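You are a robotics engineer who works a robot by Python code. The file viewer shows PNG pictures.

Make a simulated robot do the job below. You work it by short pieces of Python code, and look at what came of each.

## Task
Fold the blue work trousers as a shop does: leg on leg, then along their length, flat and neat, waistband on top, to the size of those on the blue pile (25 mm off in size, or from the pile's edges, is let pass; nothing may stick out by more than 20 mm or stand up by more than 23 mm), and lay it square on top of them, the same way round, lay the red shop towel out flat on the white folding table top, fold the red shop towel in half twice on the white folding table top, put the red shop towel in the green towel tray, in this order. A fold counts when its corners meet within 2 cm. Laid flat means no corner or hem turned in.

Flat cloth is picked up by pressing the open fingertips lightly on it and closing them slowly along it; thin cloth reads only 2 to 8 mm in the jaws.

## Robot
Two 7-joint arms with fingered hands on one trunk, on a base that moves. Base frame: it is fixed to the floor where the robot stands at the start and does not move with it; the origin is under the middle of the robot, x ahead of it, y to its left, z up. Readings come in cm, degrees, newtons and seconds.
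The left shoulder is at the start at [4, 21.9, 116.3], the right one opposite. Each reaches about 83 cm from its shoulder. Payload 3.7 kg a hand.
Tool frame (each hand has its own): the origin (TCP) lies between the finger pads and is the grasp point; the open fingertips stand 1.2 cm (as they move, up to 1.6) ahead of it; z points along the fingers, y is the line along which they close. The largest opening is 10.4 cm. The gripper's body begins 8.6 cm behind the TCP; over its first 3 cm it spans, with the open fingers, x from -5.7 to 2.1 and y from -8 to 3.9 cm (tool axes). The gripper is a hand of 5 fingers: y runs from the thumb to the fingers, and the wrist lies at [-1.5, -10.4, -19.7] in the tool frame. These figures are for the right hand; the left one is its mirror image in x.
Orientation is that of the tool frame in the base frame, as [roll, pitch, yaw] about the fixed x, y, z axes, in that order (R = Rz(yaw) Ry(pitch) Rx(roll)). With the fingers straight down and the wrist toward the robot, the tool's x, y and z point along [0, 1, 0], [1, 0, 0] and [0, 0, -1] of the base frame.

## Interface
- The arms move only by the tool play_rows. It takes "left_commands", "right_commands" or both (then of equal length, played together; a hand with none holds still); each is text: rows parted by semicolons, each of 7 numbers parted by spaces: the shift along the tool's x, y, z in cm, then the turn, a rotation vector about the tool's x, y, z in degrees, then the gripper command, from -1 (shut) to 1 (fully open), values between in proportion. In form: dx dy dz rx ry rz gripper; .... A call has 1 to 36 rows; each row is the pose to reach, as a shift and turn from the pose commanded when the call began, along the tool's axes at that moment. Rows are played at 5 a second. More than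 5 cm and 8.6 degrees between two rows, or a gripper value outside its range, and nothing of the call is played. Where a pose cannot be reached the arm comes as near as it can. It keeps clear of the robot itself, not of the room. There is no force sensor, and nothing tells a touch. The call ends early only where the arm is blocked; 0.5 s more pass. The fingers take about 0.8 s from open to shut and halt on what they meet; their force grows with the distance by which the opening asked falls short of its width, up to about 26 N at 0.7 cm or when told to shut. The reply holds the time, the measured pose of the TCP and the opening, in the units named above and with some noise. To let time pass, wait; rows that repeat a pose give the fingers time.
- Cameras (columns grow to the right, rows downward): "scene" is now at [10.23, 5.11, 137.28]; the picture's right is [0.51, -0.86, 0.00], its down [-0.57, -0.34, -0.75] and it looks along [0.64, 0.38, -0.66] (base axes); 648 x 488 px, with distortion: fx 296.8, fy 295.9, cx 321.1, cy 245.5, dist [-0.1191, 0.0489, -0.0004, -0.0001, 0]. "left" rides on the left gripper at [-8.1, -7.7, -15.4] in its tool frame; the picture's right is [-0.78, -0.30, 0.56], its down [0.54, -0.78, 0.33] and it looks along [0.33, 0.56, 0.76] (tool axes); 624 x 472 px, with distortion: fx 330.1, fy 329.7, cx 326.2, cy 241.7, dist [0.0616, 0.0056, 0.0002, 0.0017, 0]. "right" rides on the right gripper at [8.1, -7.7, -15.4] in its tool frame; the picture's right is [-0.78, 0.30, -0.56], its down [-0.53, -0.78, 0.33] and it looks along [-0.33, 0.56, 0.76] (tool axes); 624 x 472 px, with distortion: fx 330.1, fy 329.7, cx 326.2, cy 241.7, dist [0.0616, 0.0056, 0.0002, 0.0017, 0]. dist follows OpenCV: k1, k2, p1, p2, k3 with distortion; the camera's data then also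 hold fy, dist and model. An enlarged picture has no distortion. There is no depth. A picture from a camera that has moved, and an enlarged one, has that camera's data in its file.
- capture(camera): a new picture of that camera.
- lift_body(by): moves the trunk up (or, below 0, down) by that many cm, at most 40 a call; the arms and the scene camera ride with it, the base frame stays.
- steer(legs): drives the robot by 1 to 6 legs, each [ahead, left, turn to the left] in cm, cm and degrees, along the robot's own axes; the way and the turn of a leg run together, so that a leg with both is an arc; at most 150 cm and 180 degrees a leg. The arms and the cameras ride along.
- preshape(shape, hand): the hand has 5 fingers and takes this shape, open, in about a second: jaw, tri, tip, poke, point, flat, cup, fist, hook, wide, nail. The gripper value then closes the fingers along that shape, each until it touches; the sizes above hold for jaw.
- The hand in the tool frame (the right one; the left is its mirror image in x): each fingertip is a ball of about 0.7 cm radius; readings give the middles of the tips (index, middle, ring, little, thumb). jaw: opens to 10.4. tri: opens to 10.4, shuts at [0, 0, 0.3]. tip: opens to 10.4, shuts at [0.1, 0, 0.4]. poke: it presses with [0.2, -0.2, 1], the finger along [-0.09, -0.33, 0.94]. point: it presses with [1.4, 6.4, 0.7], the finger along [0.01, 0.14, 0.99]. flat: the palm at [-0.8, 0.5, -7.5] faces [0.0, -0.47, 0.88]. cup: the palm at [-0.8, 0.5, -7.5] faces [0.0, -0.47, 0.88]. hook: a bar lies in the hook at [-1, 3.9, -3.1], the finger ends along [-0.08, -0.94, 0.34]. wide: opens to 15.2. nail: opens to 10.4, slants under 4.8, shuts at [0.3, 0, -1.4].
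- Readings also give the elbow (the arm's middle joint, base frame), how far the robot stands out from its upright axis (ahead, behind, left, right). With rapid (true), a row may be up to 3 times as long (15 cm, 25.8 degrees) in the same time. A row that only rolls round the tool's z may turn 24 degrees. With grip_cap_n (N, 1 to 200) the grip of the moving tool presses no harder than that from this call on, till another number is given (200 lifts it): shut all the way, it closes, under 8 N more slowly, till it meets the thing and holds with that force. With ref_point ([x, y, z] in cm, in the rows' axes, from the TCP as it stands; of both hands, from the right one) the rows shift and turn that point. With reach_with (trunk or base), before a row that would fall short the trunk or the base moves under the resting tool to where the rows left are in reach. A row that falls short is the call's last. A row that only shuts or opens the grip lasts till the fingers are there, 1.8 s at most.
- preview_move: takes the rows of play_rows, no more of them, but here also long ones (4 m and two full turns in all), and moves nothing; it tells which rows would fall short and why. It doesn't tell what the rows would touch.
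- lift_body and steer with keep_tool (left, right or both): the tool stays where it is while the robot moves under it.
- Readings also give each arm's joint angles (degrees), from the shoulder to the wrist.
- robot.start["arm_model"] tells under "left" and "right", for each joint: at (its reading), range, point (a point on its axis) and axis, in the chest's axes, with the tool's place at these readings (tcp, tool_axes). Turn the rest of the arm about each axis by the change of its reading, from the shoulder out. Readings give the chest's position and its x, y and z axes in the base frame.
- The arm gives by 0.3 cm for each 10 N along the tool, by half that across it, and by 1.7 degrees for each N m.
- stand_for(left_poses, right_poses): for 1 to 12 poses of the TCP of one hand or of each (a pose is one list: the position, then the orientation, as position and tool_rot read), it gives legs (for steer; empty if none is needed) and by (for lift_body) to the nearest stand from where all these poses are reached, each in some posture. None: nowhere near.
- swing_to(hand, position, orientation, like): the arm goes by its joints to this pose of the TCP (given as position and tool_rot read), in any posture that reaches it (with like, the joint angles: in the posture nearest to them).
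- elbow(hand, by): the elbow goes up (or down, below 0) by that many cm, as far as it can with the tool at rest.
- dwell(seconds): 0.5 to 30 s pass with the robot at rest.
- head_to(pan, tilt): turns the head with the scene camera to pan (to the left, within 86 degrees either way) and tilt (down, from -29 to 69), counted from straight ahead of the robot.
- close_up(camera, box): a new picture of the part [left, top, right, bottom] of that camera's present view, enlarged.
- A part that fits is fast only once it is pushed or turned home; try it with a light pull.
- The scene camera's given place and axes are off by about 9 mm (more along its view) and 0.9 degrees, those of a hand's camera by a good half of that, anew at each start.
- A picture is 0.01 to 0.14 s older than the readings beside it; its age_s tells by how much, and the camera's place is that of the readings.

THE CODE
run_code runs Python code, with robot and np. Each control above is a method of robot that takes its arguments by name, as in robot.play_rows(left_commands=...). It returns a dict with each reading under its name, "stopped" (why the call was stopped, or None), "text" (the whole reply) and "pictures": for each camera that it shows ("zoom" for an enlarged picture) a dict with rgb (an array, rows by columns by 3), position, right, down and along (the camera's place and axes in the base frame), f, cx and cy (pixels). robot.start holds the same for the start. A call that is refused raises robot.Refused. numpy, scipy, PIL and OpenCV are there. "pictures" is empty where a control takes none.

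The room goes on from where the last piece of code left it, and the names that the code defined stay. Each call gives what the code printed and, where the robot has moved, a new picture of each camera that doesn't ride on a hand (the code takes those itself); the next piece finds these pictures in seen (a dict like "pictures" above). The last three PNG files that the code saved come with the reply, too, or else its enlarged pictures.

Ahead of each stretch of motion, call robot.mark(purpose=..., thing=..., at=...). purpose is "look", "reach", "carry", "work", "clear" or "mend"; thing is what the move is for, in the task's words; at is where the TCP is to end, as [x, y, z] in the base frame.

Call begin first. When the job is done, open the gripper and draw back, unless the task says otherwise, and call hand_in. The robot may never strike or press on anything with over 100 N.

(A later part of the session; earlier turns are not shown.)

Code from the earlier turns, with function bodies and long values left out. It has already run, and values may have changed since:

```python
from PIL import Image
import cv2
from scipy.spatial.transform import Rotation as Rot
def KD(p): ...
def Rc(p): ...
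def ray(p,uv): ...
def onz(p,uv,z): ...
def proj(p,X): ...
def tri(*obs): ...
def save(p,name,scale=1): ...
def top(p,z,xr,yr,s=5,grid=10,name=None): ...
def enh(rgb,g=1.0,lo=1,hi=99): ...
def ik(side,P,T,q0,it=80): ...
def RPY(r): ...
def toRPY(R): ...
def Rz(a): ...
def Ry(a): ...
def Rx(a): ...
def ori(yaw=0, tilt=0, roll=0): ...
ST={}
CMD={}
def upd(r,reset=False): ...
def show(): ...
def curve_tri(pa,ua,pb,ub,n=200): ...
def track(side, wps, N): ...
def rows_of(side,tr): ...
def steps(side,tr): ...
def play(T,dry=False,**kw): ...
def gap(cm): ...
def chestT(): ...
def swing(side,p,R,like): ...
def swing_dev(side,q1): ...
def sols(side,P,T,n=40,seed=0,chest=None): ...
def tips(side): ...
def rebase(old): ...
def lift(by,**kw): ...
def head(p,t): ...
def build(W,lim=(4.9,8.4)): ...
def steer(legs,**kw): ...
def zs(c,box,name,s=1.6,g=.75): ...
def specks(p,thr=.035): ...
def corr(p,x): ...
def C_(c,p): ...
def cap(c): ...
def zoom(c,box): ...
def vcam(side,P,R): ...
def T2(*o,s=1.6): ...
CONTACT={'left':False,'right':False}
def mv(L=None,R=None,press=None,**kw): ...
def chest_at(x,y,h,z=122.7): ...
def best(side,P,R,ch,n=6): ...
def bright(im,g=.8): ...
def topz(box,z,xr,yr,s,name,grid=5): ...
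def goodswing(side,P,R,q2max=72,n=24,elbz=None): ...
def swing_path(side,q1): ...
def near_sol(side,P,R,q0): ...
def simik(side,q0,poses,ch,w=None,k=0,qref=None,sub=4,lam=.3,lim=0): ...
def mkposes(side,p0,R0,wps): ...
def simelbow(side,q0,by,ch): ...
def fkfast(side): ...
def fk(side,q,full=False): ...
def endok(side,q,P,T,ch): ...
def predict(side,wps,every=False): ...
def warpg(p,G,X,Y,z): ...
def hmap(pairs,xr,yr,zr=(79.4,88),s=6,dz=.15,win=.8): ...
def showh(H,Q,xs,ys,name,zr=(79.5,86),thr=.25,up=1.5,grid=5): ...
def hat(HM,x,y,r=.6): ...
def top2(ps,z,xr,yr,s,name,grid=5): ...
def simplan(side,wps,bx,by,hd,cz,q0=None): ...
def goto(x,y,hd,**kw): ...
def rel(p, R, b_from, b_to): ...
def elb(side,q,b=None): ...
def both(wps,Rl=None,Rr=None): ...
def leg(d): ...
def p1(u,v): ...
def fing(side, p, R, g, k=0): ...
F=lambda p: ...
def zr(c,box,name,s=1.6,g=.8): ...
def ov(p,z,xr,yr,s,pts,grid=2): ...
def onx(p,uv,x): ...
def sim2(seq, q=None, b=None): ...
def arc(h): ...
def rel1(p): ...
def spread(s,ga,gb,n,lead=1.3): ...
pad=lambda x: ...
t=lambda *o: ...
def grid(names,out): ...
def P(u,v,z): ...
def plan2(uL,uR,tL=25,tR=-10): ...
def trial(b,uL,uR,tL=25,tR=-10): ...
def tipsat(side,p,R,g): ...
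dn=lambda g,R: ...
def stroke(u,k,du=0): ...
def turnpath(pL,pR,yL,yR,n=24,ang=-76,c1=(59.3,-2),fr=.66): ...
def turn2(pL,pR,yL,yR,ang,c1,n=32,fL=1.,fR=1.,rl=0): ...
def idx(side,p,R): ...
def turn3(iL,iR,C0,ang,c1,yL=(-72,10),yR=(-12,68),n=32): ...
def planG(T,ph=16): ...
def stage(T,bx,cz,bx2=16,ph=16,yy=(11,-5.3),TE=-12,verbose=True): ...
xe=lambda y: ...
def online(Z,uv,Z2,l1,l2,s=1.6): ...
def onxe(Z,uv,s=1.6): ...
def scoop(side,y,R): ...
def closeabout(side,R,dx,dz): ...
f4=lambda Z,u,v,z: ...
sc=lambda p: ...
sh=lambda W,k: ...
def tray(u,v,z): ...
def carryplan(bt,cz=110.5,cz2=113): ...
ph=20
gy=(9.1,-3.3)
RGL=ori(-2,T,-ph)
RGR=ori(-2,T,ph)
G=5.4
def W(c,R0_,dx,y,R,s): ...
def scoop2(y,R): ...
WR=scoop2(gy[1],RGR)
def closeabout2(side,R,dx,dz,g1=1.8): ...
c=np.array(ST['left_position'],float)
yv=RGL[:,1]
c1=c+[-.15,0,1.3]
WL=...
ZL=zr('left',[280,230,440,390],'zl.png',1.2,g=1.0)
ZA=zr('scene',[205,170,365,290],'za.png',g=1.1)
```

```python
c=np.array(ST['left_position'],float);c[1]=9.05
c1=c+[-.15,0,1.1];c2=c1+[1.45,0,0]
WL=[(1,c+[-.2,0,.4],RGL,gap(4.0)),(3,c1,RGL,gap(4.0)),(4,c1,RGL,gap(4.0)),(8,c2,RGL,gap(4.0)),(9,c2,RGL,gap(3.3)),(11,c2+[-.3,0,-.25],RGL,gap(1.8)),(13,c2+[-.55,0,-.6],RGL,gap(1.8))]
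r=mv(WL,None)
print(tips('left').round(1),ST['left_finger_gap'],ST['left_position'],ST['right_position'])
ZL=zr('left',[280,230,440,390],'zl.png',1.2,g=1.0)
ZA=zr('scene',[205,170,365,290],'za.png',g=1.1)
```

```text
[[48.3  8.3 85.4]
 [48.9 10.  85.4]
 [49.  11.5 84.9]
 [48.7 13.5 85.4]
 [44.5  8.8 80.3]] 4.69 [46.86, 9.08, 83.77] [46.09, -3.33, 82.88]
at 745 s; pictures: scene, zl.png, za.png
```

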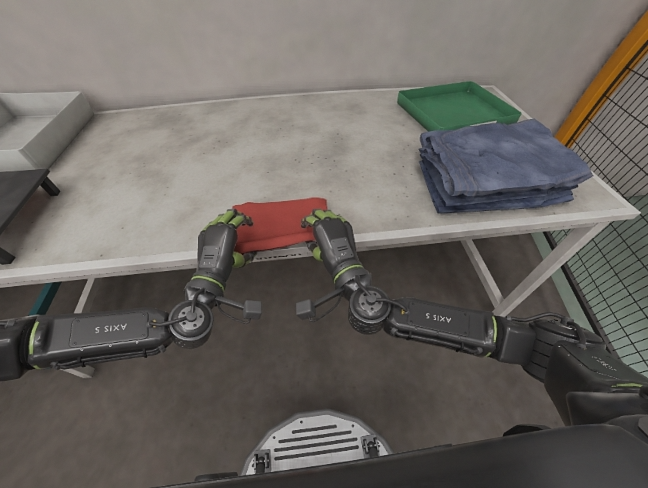

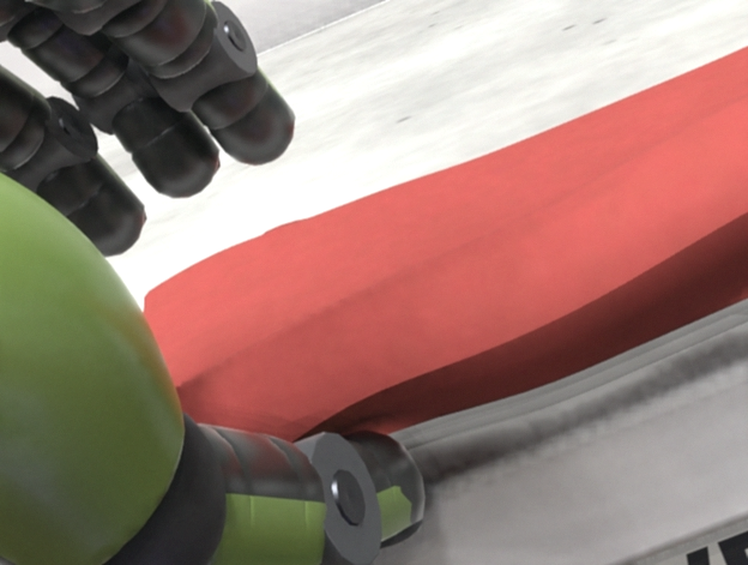

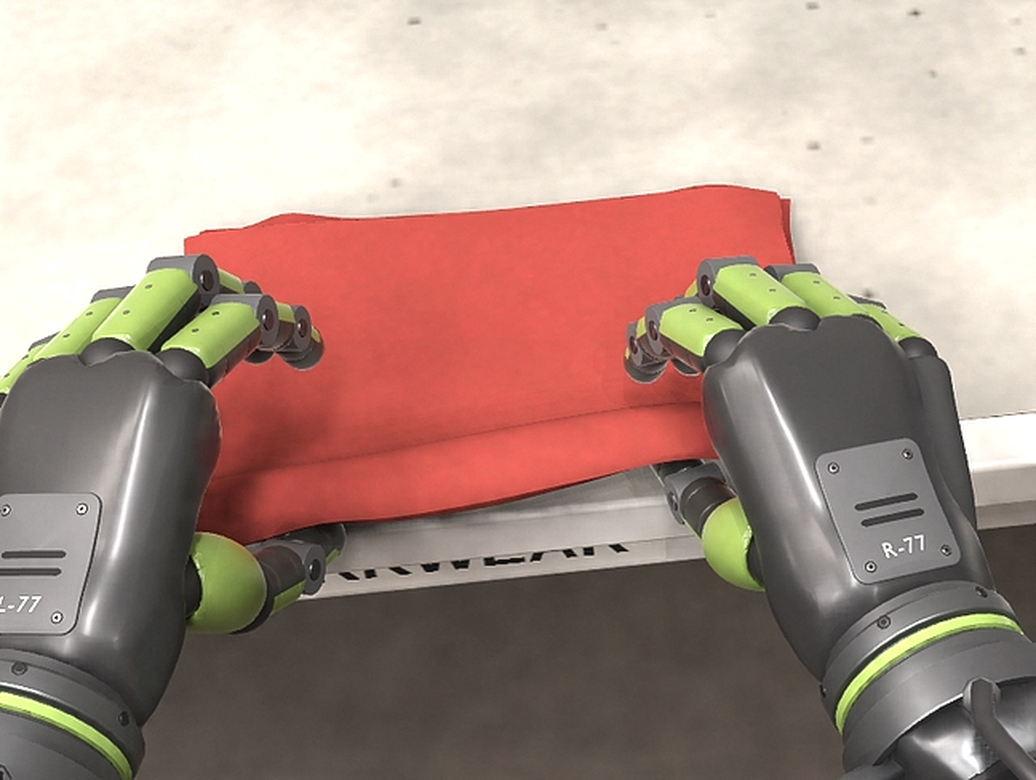

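```python
th=lambda p,g,R:np.array(p,float)+R@np.array([0,g/2+.78,-.25])
c=CMD['left'][0].copy()
p1=th([44.1,9.1,81.1],6.4,RGL);print(c,p1)
r=mv([(1,(c+p1)/2,RGL,gap(6.4)),(3,p1,RGL,gap(6.4))],None)
print(tips('left').round(1),ST['left_finger_gap'],ST['left_position'],ST['time_s'])
ZL=zr('left',[280,230,460,410],'zl.png',1.2,g=1.0)
ZA=zr('scene',[205,170,365,290],'za.png',g=1.1)
```

```text
[46.96  9.05 83.65] [46.37  9.11 84.38]
[[49.6  8.1 87.1]
 [50.1  9.7 86.7]
 [50.3 11.3 86.7]
 [49.9 13.2 87.1]
 [44.5  8.6 80.4]] 6.65 [47.09, 8.91, 84.14] 747.7
at 748 s; pictures: scene, zl.png, za.png
```

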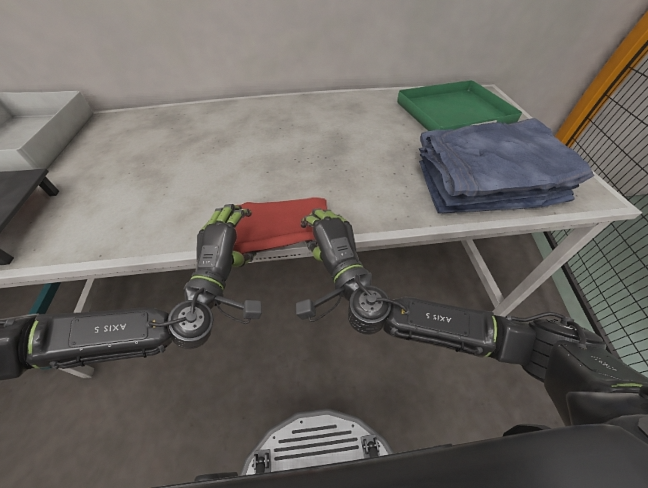

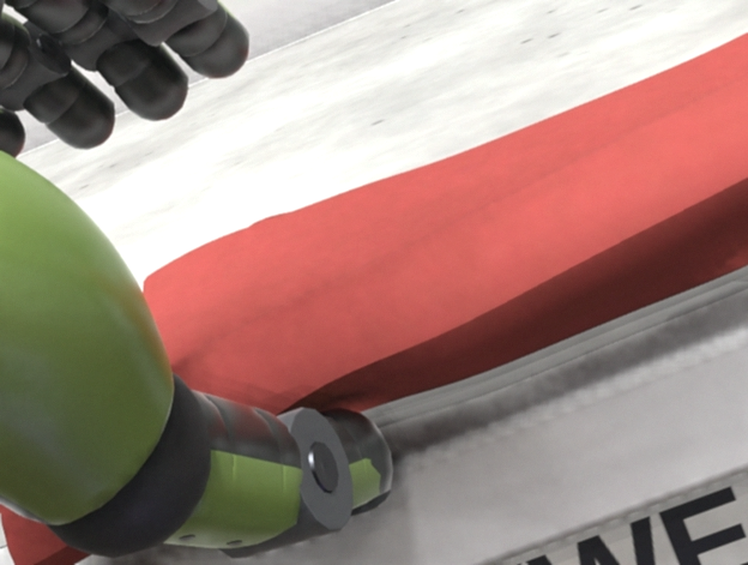

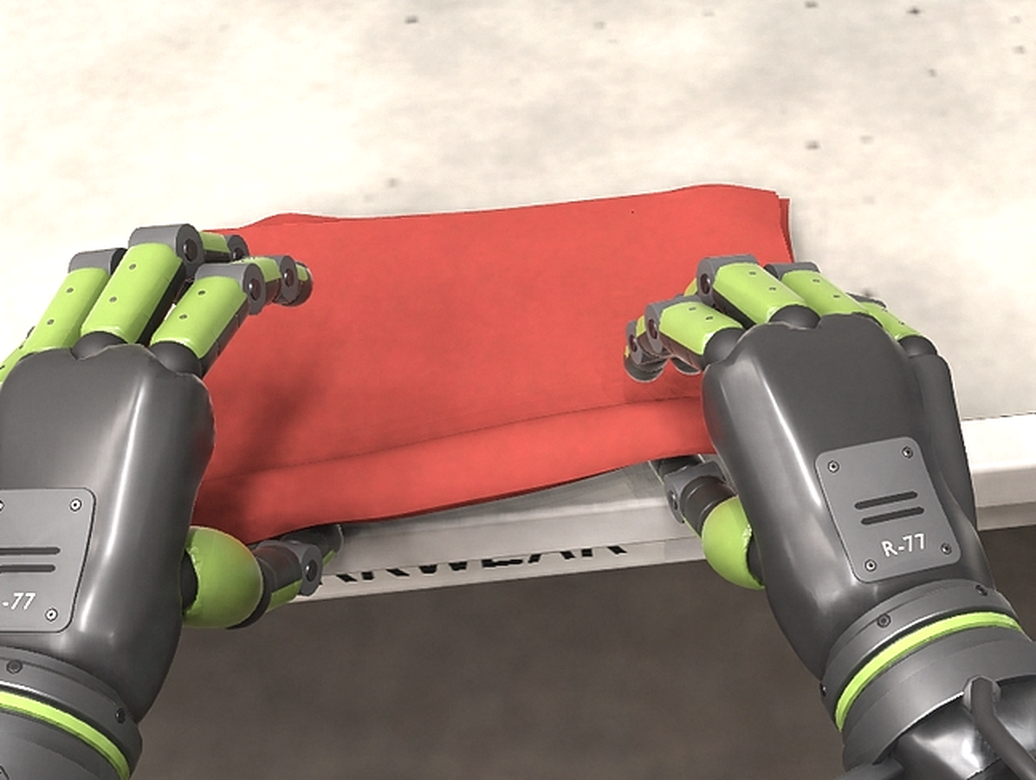

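```python
r=upd(robot.dwell(seconds=0.5))
print(tips('left').round(2),ST['left_finger_gap'],ST['left_position'],ST['left_tool_rot'],CMD['left'][0],Rot.from_matrix(CMD['left'][1]).as_euler('xyz',degrees=True),ST['left_fingertips'])
ZL=zoom('left',[320,310,400,380]);save(ZL,'zl.png',1.4)
PR=cap('right');save(PR,'pr.png',1.2)
ZR=zoom('right',[0,150,120,270]);save(ZR,'zr.png',1.4)
```

```text
[[49.4   8.1  87.09]
 [49.89  9.71 86.69]
 [50.16 11.35 86.65]
 [49.88 13.3  87.2 ]
 [44.4   8.62 80.56]] 6.64 [46.9, 8.92, 84.1] [125.8, 12.3, 71.9] [46.37  9.11 84.38] [126.28  12.16  72.  ] [[-0.64, 3.91, 0.43], [1.09, 3.86, 0.42], [2.7, 3.96, 0.03], [4.31, 4.2, -1.21], [-0.28, -4.32, 0.3]]
at 748 s; pictures: scene, zl.png, pr.png, zr.png
```

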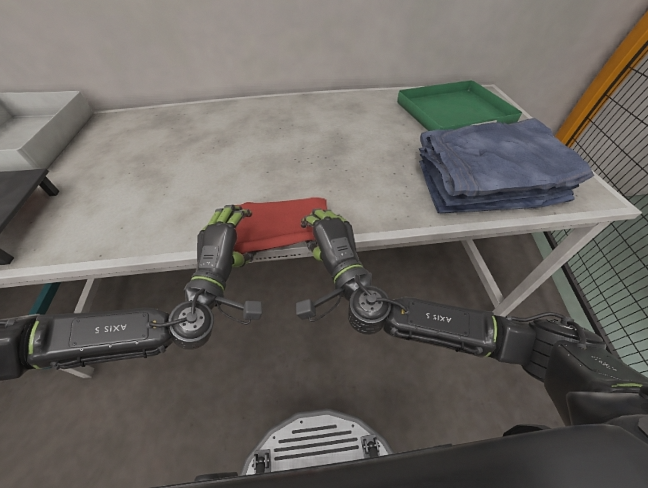

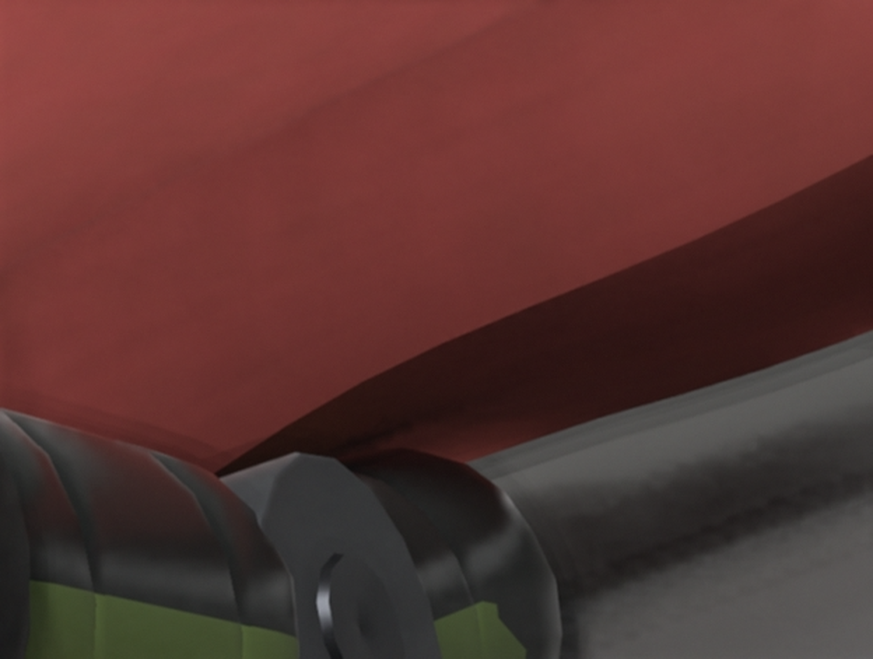

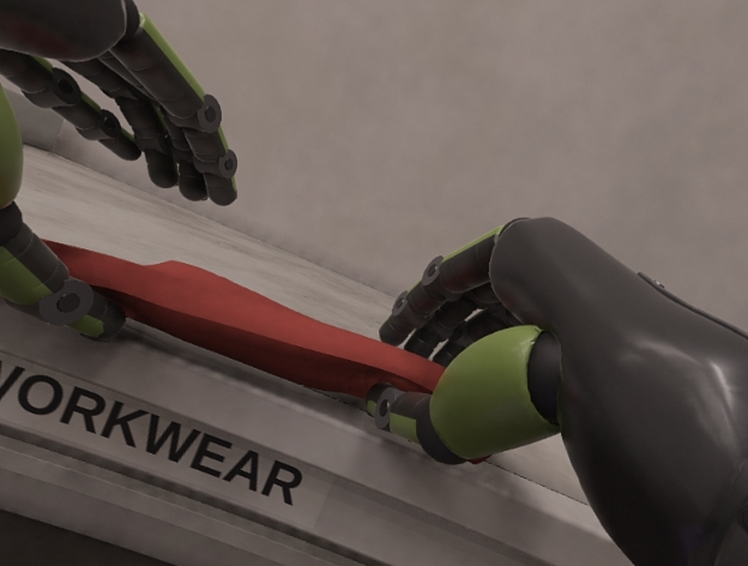

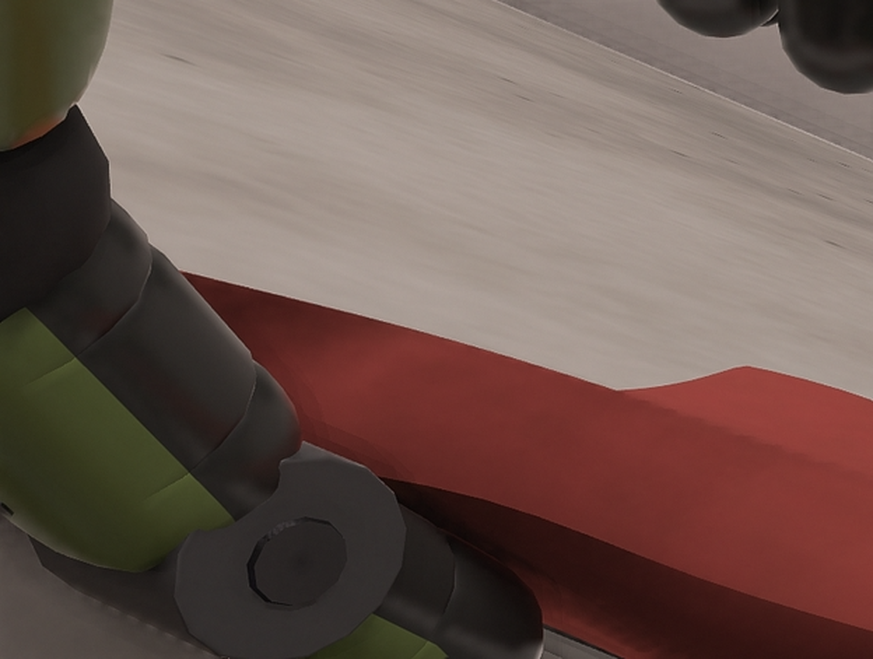

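```python
robot.mark(purpose='mend',thing='left thumb, snagged on the table rim',at=[45.4,9.1,83.8])
c=CMD['left'][0].copy()
r=mv([(5,c+[-.8,0,-.55],RGL,gap(6.4))],None,press=True)
print(tips('left').round(2)[4],ST['left_finger_gap'],ST['left_position'],ST['left_tool_rot'],CMD['left'][0],ST['left_fingertips'][4],ST['time_s'])
ZL=zr('left',[280,250,460,430],'zl.png',1.2,g=1.0)
```

```text
[43.98  9.27 80.39] 6.4 [46.14, 9.2, 83.75] [125.4, 11.7, 72.2] [45.57  9.11 83.83] [0.1, -3.98, 0.28] 749.7
at 750 s; pictures: scene, zl.png
```

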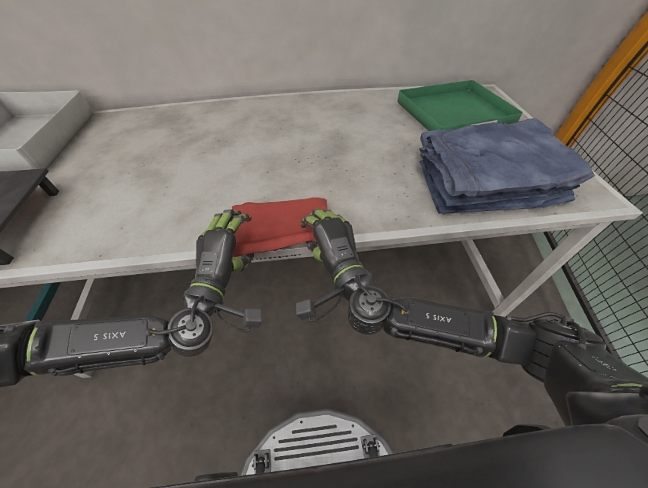

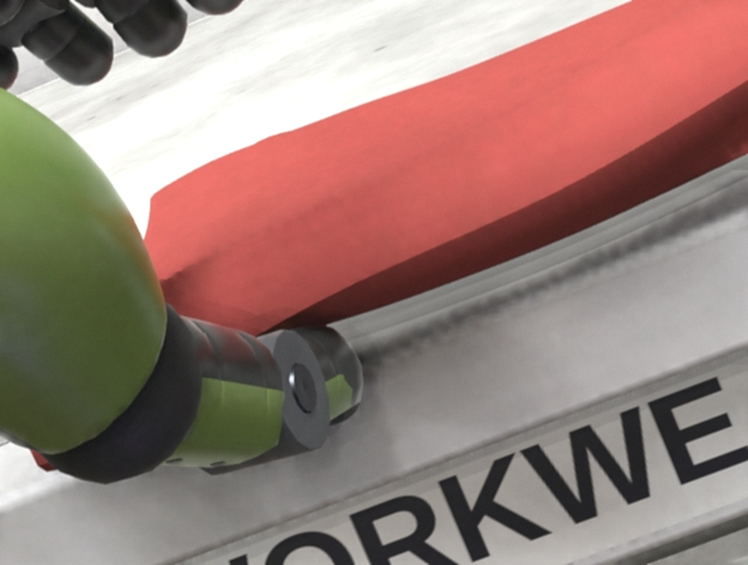

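```python
CONTACT['left']=False
robot.mark(purpose='reach',thing='spine of the folded red shop towel',at=[46.9,9.1,83.2])
WL=[(3,th([44.0,9.1,81.6],6.4,RGL),RGL,gap(6.4)),(7,th([45.7,9.1,81.6],6.4,RGL),RGL,gap(6.4))]
for k in range(1,10):
    g=6.4-4.6*k/9;ga=6.4-4.6*max(0,k-.5)/8.5
    WL.append((7+k,th([45.8,9.1,81.6],ga,RGL),RGL,gap(g)))
r=mv(WL,None)
print(tips('left').round(1),ST['left_finger_gap'],ST['left_position'],ST['right_position'],ST['time_s'])
ZL=zr('left',[280,230,440,390],'zl.png',1.2,g=1.0)
ZA=zr('scene',[205,170,365,290],'za.png',g=1.1)
```

```text
[[47.4  8.5 84. ]
 [48.2 10.2 83.8]
 [48.2 11.8 83.5]
 [47.9 13.7 84.1]
 [46.   9.2 82.2]] 2.0 [46.62, 9.3, 83.08] [46.46, -3.4, 82.78] 753.4
at 754 s; pictures: scene, zl.png, za.png
```

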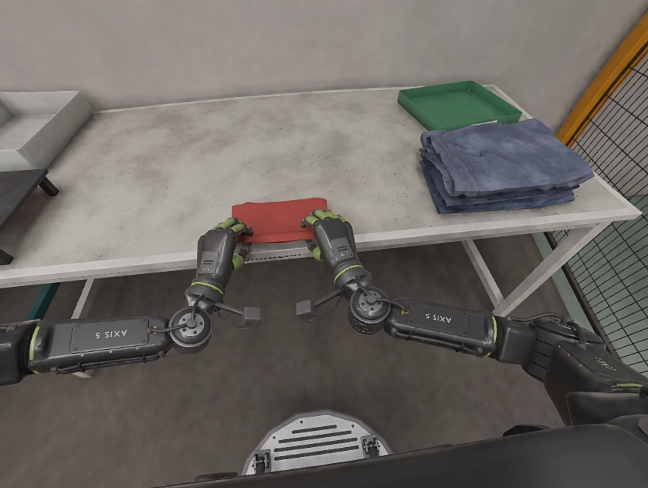

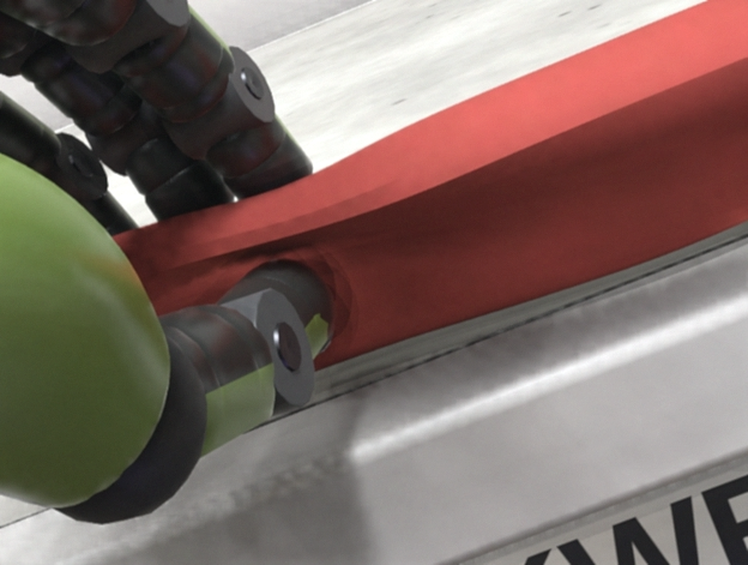

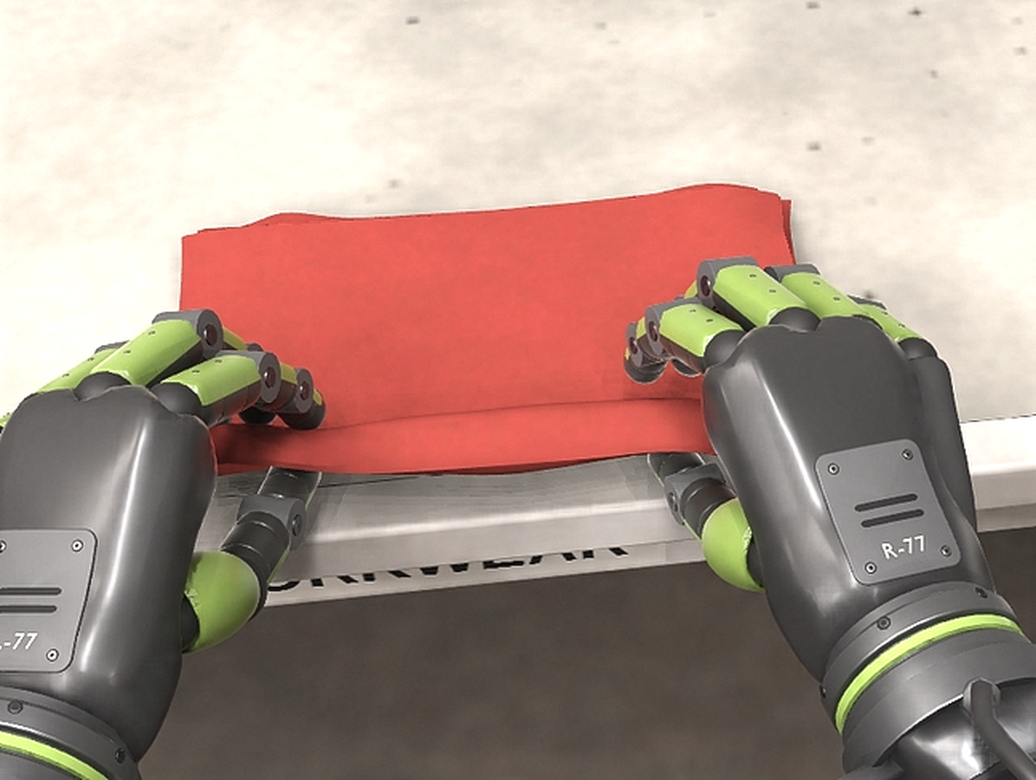

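```python
cl=np.array(ST['left_position'],float);cr=np.array(ST['right_position'],float)
r=mv([(1,cl,RGL,-1),(3,cl,RGL,-1)],[(1,cr,RGR,-1),(3,cr,RGR,-1)],grip_cap_n=6)
print(ST['left_finger_gap'],ST['right_finger_gap'],tips('left').round(1),tips('right').round(1))
robot.mark(purpose='carry',thing='folded red shop towel',at=list(tray(-5.5,6.2,83)))
W=lambda y,s:[(7,[50.5,y,88.5],ori(-2,36,s*ph),-1)]
r=mv(W(9.35,-1),W(-3.4,1))
show()
A=cap('scene');PL=cap('left');PR=cap('right')
Image.fromarray(np.hstack([PL['rgb'],PR['rgb']])).save('h.png')
ZA=zr('scene',[205,150,365,270],'za.png',g=1.1)
```

```text
0.61 0.04 [[47.2  8.6 83.6]
 [47.8 10.2 83.4]
 [47.8 11.9 82.9]
 [47.4 13.7 83.4]
 [46.2  9.3 82.3]] [[46.9 -2.5 83.3]
 [47.2 -4.3 82.6]
 [46.9 -6.  82.2]
 [46.4 -7.9 82.7]
 [45.9 -3.3 81.8]]
left [50.56, 9.37, 88.49] [142.7, 16.2, 76.1] gap 0.66 q [75.0, 47.6, -99.1, 118.6, -9.1, -55.9, 111.9] elb [22.96, 45.34, 104.24] cmd [50.5   9.35 88.5 ]
right [50.7, -3.32, 88.47] [142.0, -16.1, 100.1] gap 0.04 q [48.6, 34.8, -67.8, 114.6, -8.5, -58.4, 85.6] elb [18.96, -37.19, 93.04] cmd [50.5 -3.4 88.5]
t 758.0 base [-4.33, 2.36, -2.1] chest [-4.45, 2.26, 110.2] stopped None
at 758 s; pictures: scene, h.png, za.png
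```

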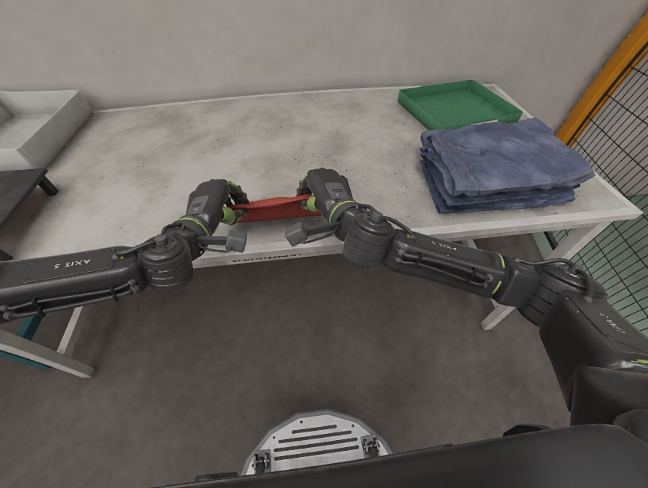

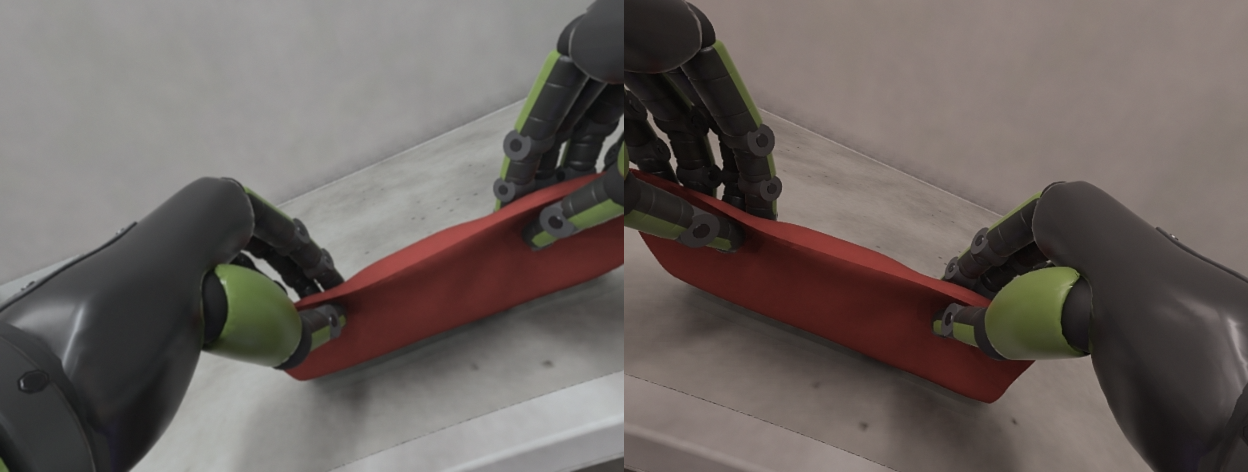

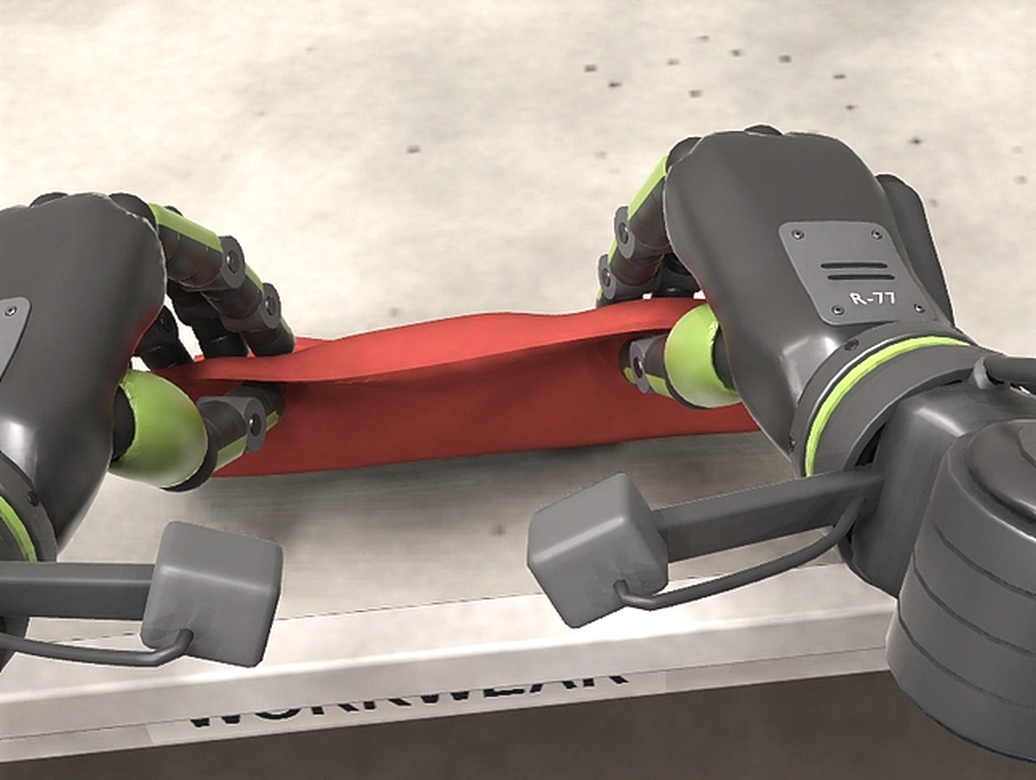

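```python
W=lambda y,s:[(6,[54.5,y,95],ori(-2,28,s*ph),-1),(13,[56,y,105],ori(-2,25,s*ph),-1)]
r=mv(W(9.35,-1),W(-3.4,1))
show()
A=cap('scene');PL=cap('left');PR=cap('right')
Image.fromarray(np.hstack([PL['rgb'],PR['rgb']])).save('h.png')
ZB=zoom('scene',[225,385,425,488]);save(ZB,'zb.png',1.2)
ZF=zoom('scene',[440,200,620,345]);save(ZF,'zf.png',1.2)
```

```text
left [55.81, 9.25, 104.97] [153.7, 17.8, 79.1] gap 0.66 q [105.9, 43.7, -98.0, 106.8, 45.2, -49.9, 87.1] elb [24.59, 43.51, 117.0] cmd [ 56.     9.35 105.  ]
right [55.94, -3.52, 104.95] [153.8, -18.0, 96.4] gap 0.04 q [77.4, 29.0, -60.7, 102.6, 34.7, -70.7, 69.1] elb [25.95, -34.94, 105.29] cmd [ 56.   -3.4 105. ]
t 761.0 base [-4.33, 2.36, -2.1] chest [-4.36, 2.16, 110.4] stopped None
at 762 s; pictures: scene, h.png, zb.png, zf.png
```

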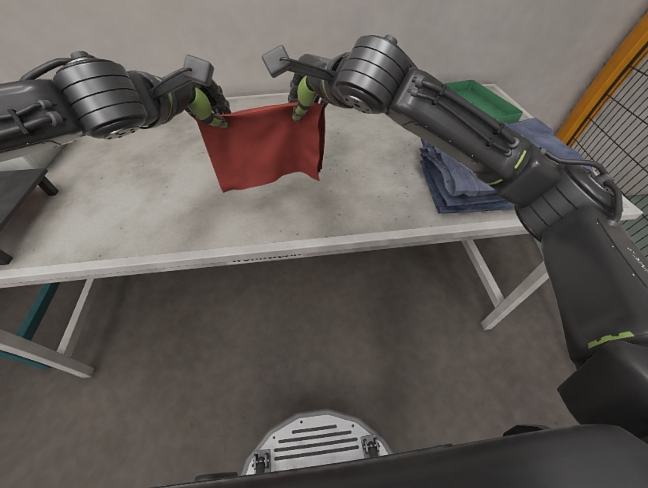

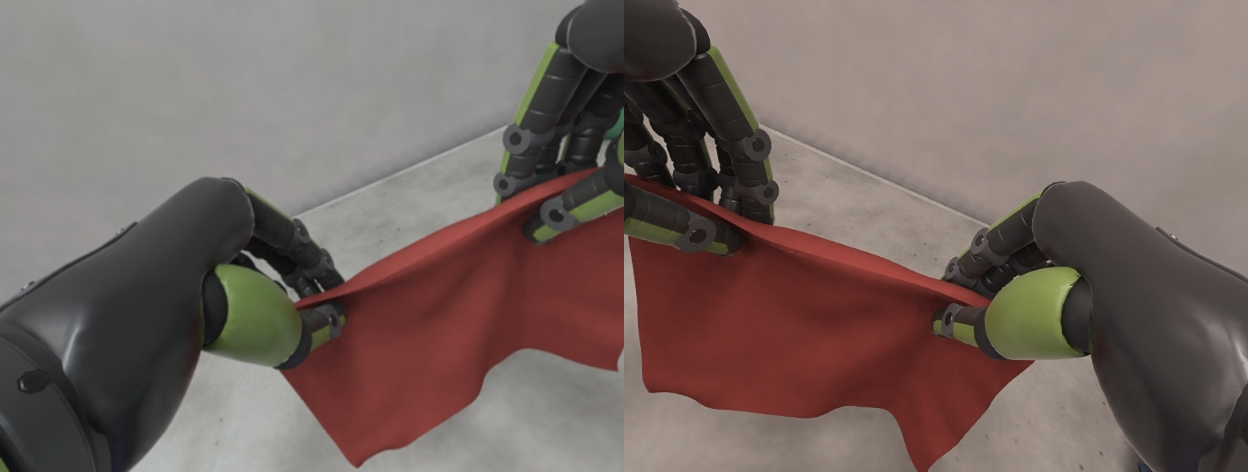

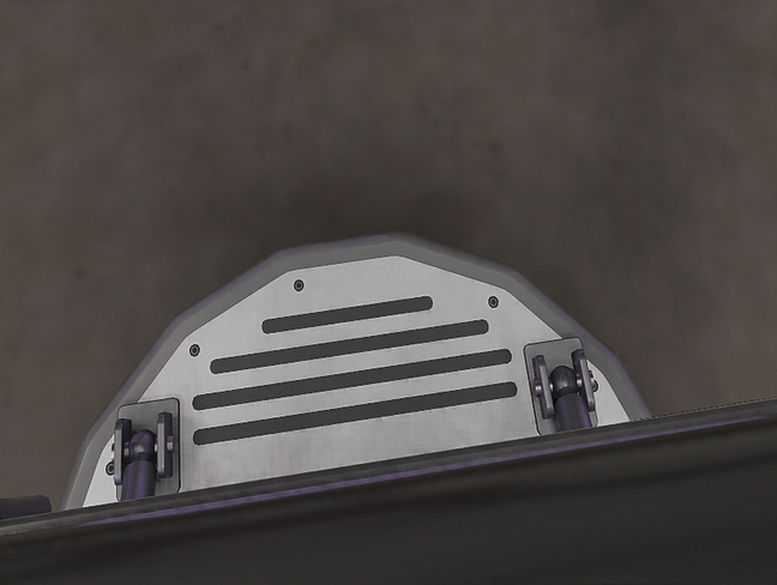

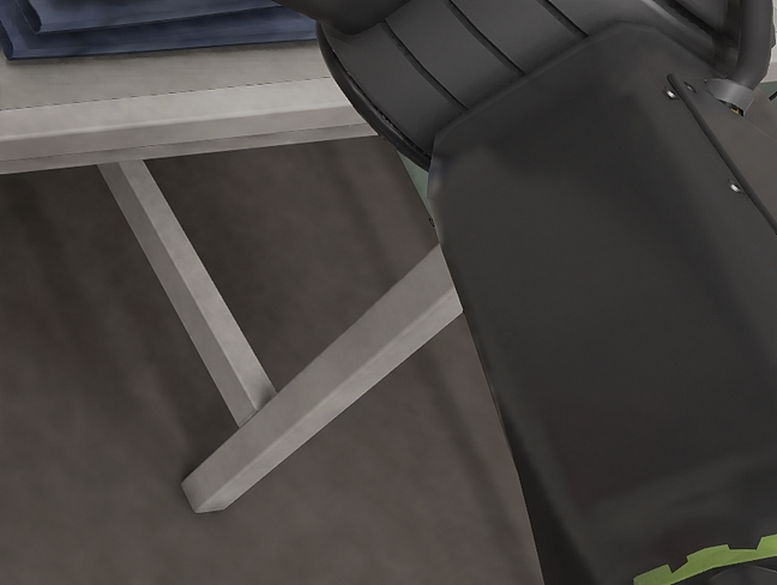

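```python
print('leg',[onz(ZF,(u/1.2,v/1.2),0).round(1) for u,v in((182,486),(196,512),(222,510))])
bx,by,hd=ST['robot x, y, heading']
for z in(10,20,30,40):
    pts=[Rz(-hd)@(onz(ZB,(u/1.2,v/1.2),z)-[bx,by,0]) for u,v in((62,508),(85,432),(170,318),(280,255),(395,233),(510,268),(612,358),(648,415))]
    print(z,np.array(pts)[:,:2].round(0).tolist())
ZA=zr('scene',[190,85,345,205],'za.png',g=1.0)
```

```text
leg [array([ 46.8, -82.7,   0. ]), array([ 43.5, -82.8,   0. ]), array([ 43.2, -86. ,   0. ])]
10 [[10.0, 26.0], [15.0, 24.0], [23.0, 17.0], [26.0, 6.0], [27.0, -5.0], [23.0, -16.0], [14.0, -24.0], [10.0, -26.0]]
20 [[10.0, 24.0], [14.0, 22.0], [21.0, 15.0], [25.0, 5.0], [25.0, -5.0], [21.0, -15.0], [14.0, -22.0], [10.0, -24.0]]
30 [[10.0, 21.0], [14.0, 20.0], [20.0, 14.0], [24.0, 5.0], [24.0, -5.0], [20.0, -14.0], [14.0, -20.0], [10.0, -22.0]]
40 [[10.0, 19.0], [14.0, 18.0], [19.0, 12.0], [22.0, 4.0], [23.0, -5.0], [19.0, -13.0], [13.0, -18.0], [10.0, -20.0]]
at 763 s; pictures: za.png
```

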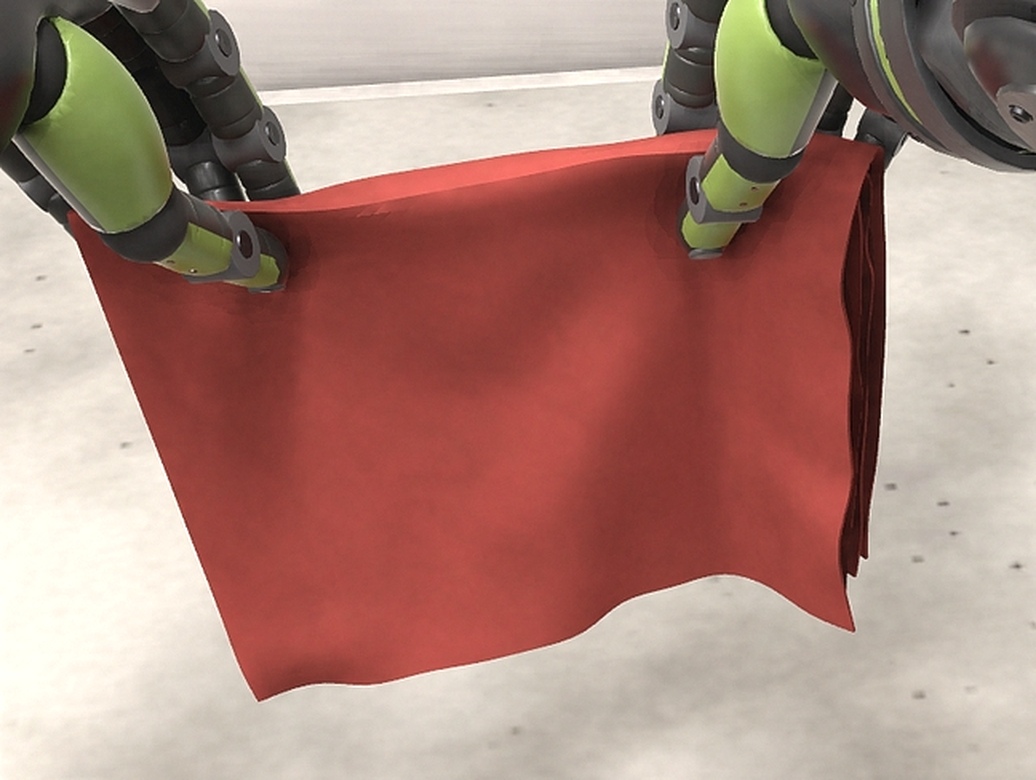

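```python
print('B',t((ZA,(853/1.6,631/1.6)),(PL,(618,371))),t((ZA,(853/1.6,631/1.6)),(PR,(924-624,472))))
print('FR',t((ZA,(258/1.6,701/1.6)),(PR,(647-624,390))),t((ZA,(258/1.6,701/1.6)),(PL,(357,467))))
print('wave',t((ZA,(727/1.6,574/1.6)),(PL,(527,349))))
for bt,cz2 in(((22.5,-56,-2),115),((23,-56,0),115),((23,-56,3),115),((23,-56,0),111)):
    b2=np.array([*bt,cz2]);print(b2)
    for side,s in(('left',-1),('right',1)):
        W3=[(12,tray(9,-s*6.35,100),ori(10.4,40,s*ph),None),(16,tray(9,-s*6.35,94.5),ori(10.4,40,s*ph),None),(28,tray(-5.5,-s*6.35,83),ori(10.4,14,s*ph),None),(34,tray(-5,-s*6.35,94),ori(10.4,14,s*ph),None)]
        e3,m3,q3,Q3=simplan(side,W3,*b2)
        print(' ',side,round(e3,1),int(m3.min()),int(m3.argmin()),'far',Q3[15].round().astype(int),elb(side,Q3[15],b2),'min elb z',min(elb(side,q,b2)[2] for q in Q3),'end',elb(side,Q3[27],b2))
```

```text
B (array([54.16, -7.42, 89.45]), [0.03, 0.03]) (array([54.63, -7.53, 89.06]), [0.07, 0.07])
FR (array([54.32, 13.  , 89.19]), [0.03, 0.03]) (array([54.91, 13.04, 88.68]), [0.1, 0.1])
wave (array([57.77, -3.49, 89.69]), [0.08, 0.08])
[ 22.5 -56.   -2.  115. ]
  left 0.0 30 1 far [ 78   7 -96  43  -3 -32 114] [ 58.6 -33.7 108.6] min elb z 106.7 end [ 57.4 -28.1 106.7]
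  right 76.3 0 0 far [ -66  147  147    2  164 -115 -169] [ 49.5 -95.6 127.6] min elb z 104.5 end [ 50.9 -95.6 124.6]
[ 23 -56   0 115]
  left 0.0 27 1 far [ 78   4 -96  41  -4 -31 114] [ 58.3 -34.  108.5] min elb z 106.6 end [ 57.2 -28.2 106.6]
  right 110.6 0 0 far [ 77   0 -30   2 122 -26 -82] [ 58.5 -77.  109.5] min elb z 104.5 end [ 56.1 -91.4 113.9]
[ 23 -56   3 115]
  left 0.0 20 1 far [ 78  -3 -96  33  -4 -27 113] [ 57.1 -36.  108.4] min elb z 106.4 end [ 56.2 -28.9 106.4]
  right 0.0 23 3 far [ 68  12 -44  25 111 -19 -53] [ 58.3 -81.5 104.9] min elb z 103.0 end [ 53.5 -94.6 104.9]
[ 23 -56   0 111]
  left 0.0 29 1 far [ 83   6 -97  46   4 -34 108] [ 58.7 -32.9 106.9] min elb z 105.1 end [ 57.7 -27.4 105.1]
  right 0.0 18 3 far [ 74   7 -43  20 107 -22 -50] [ 58.1 -80.5 103.8] min elb z 100.9 end [ 52.6 -94.4 100.9]
at 763 s; pictures: none, as the robot has not moved
```

```python
b0=np.array((*ST['robot x, y, heading'],ST['chest position'][2]));b2=np.array([23.2,-57,4,b0[3]])
hs=6.38
pre={s:rel(tray(5,-k*hs,106),ori(9,38,k*ph),b2,b0) for s,k in(('left',-1),('right',1))}
print(pre['left'][0],pre['right'][0])
WL=[(14,*pre['left'],-1)];WR=[(14,*pre['right'],-1)]
W3=lambda s:[(6,tray(9,-s*hs,98),ori(10.4,42,s*ph),None),(9,tray(9,-s*hs,95.5),ori(10.4,42,s*ph),None),(28,tray(-5.5,-s*hs,83),ori(10.4,14,s*ph),None),(34,tray(-5,-s*hs,94),ori(10.4,14,s*ph),None)]
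sim2([('arm',WL,WR),('base',b2),('arm',W3(-1)[:2],W3(1)[:2]),('arm',sh(W3(-1)[2:3],9),sh(W3(1)[2:3],9))])
r=mv(WL,WR)
show()
```

```text
[ 71.12  -3.71 106.  ] [ 72.07 -16.44 106.  ]
left 0.0 32 [ 97   9 -97  60  27 -41  93] q2max 43.0 elb [ 32.2  25.7 114.2]
right 0.0 42 [ 80  30 -62  62  60 -29  26] q2max 33.0 elb [ 26.6 -35.3 106.4]
left 0.0 24 [ 83   1 -97  42   2 -31 109] q2max 9.0 elb [ 57.4 -34.4 106.4]
right 0.0 38 [ 71  20 -56  40  93 -15 -21] q2max 30.0 elb [ 58.6 -86.1 101.6]
left 0.0 24 [ 80  12 -99  74  30 -50 101] q2max 12.0 elb [ 56.4 -28.3 104.8]
right 0.0 38 [ 62  39 -66  76  60 -36  34] q2max 39.0 elb [ 53.4 -95.7  99. ]
left [71.26, -3.62, 106.12] [140.2, 15.8, 80.3] gap 0.66 q [96.8, 8.9, -95.4, 59.6, 26.9, -40.7, 91.9] elb [32.07, 25.64, 114.26] cmd [ 71.12  -3.71 106.  ]
right [72.14, -16.24, 106.07] [140.4, -16.0, 105.3] gap 0.04 q [80.2, 29.6, -61.1, 60.7, 60.3, -29.3, 25.8] elb [26.28, -34.98, 106.4] cmd [ 72.07 -16.44 106.  ]
t 766.8 base [-4.33, 2.36, -2.1] chest [-4.25, 2.12, 110.5] stopped None
at 767 s; pictures: scene
```

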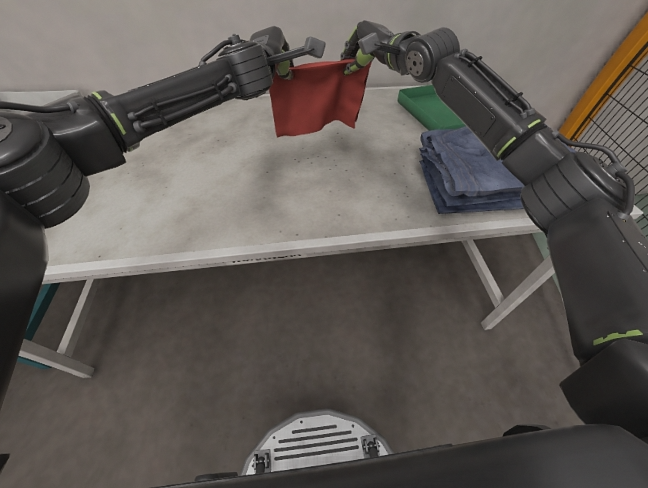

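```python
r=goto(23.2,-57,4)
show()
A=cap('scene');PL=cap('left');PR=cap('right')
Image.fromarray(np.hstack([PL['rgb'],PR['rgb']])).save('h.png')
im=top(A,84.5,(70,118),(-90,-36),14,5)
for u,v in((13.2,16),(13.2,-16),(-13.2,16),(-13.2,-16)):
    X=tray(u,v,0);cv2.circle(im,(int((-36-X[1])*14),int((118-X[0])*14)),6,(0,255,255),1)
Image.fromarray(im).save('t.png')
```

```text
left [98.65, -52.68, 106.09] [140.1, 16.0, 86.2] gap 0.66 q [96.8, 9.2, -95.3, 60.0, 26.8, -40.8, 92.0] elb [56.23, -27.64, 113.85] cmd [ 98.52 -52.79 105.97]
right [100.68, -65.25, 106.06] [140.5, -15.8, 111.8] gap 0.04 q [80.3, 29.6, -61.1, 60.6, 61.6, -29.2, 24.5] elb [57.5, -88.9, 106.35] cmd [100.64 -65.45 105.99]
t 771.5 base [22.8, -54.94, 3.6] chest [22.96, -54.86, 110.51] stopped None
at 772 s; pictures: scene, h.png, t.png
```

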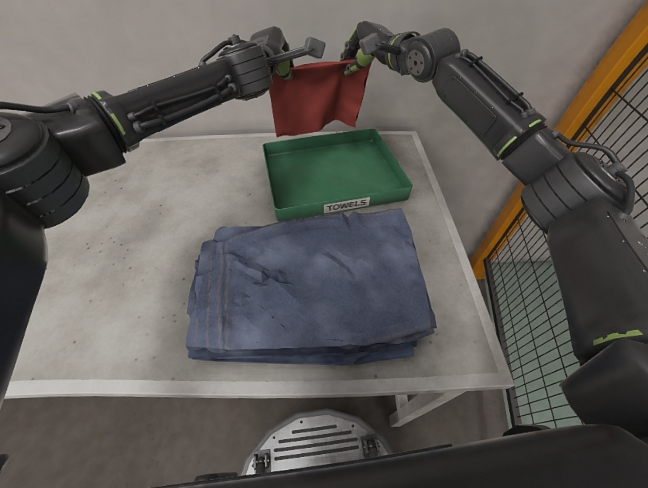

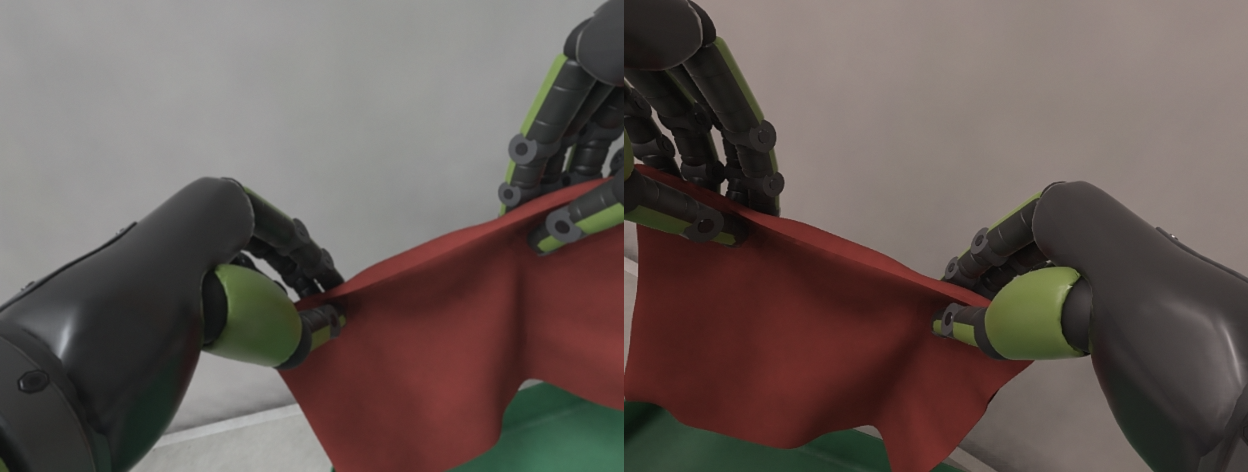

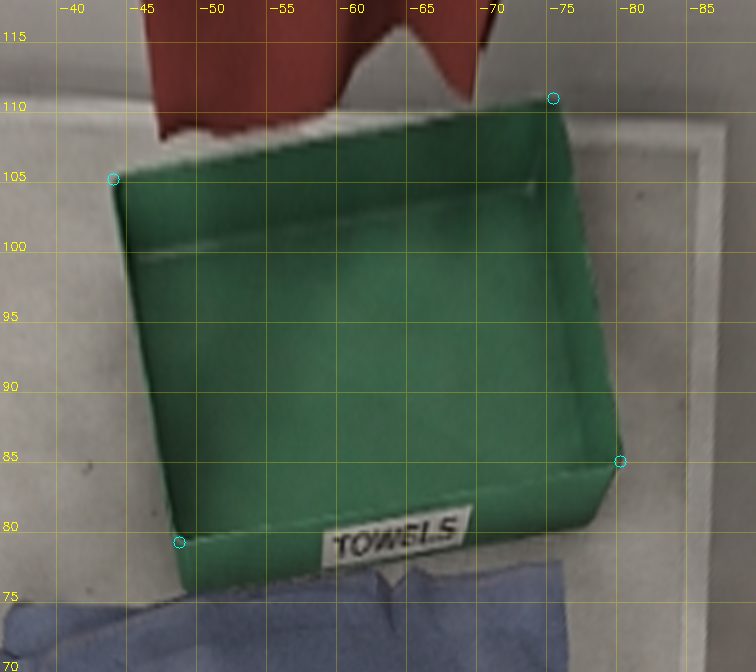

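```python
show()
print(CONTACT)
```

```text
left [98.65, -52.68, 106.09] [140.1, 16.0, 86.2] gap 0.66 q [96.8, 9.2, -95.3, 60.0, 26.8, -40.8, 92.0] elb [56.23, -27.64, 113.85] cmd [ 98.52 -52.79 105.97]
right [100.68, -65.25, 106.06] [140.5, -15.8, 111.8] gap 0.04 q [80.3, 29.6, -61.1, 60.6, 61.6, -29.2, 24.5] elb [57.5, -88.9, 106.35] cmd [100.64 -65.45 105.99]
t 771.5 base [22.8, -54.94, 3.6] chest [22.96, -54.86, 110.51] stopped None
{'left': False, 'right': False}
at 772 s; pictures: none, as the robot has not moved
```

```python
for u in (9,8,7):
    WL=[(6,tray(u,hs,98),ori(10.4,42,-ph),-1)];WR=[(6,tray(u,-hs,98),ori(10.4,42,ph),-1)]
    print(u,WL[0][1],WR[0][1]);sim2([('arm',WL,WR)])
ps=cap('scene');pl=cap('left');pr=cap('right')
save(ps,'s.png',1.6);save(pl,'l.png',1.3);save(pr,'r.png',1.3)
```

```text
9 [102.8 -54.3  98. ] [105.1  -66.85  98.  ]
left 0.0 21 [ 86  -2 -96  38   7 -31 104] q2max 9.0 elb [ 57.3 -34.2 108.2]
right 0.0 36 [ 73  20 -53  38  95 -18 -25] q2max 29.0 elb [ 58.3 -84.3 102.8]
8 [101.82 -54.48  98.  ] [104.12 -67.03  98.  ]
left 0.0 23 [ 86   0 -96  44   7 -34 105] q2max 9.0 elb [ 57.4 -33.1 108.2]
right 0.0 42 [ 72  24 -57  44  90 -17 -15] q2max 29.0 elb [ 57.6 -86.4 102.4]
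7 [100.83 -54.66  98.  ] [103.14 -67.21  98.  ]
left 0.0 25 [ 86   2 -96  49   6 -37 106] q2max 9.0 elb [ 57.3 -32.  108.2]
right 0.0 48 [ 72  27 -61  50  84 -15  -5] q2max 30.0 elb [ 57.1 -87.9 102.5]
at 774 s; pictures: s.png, l.png, r.png
```

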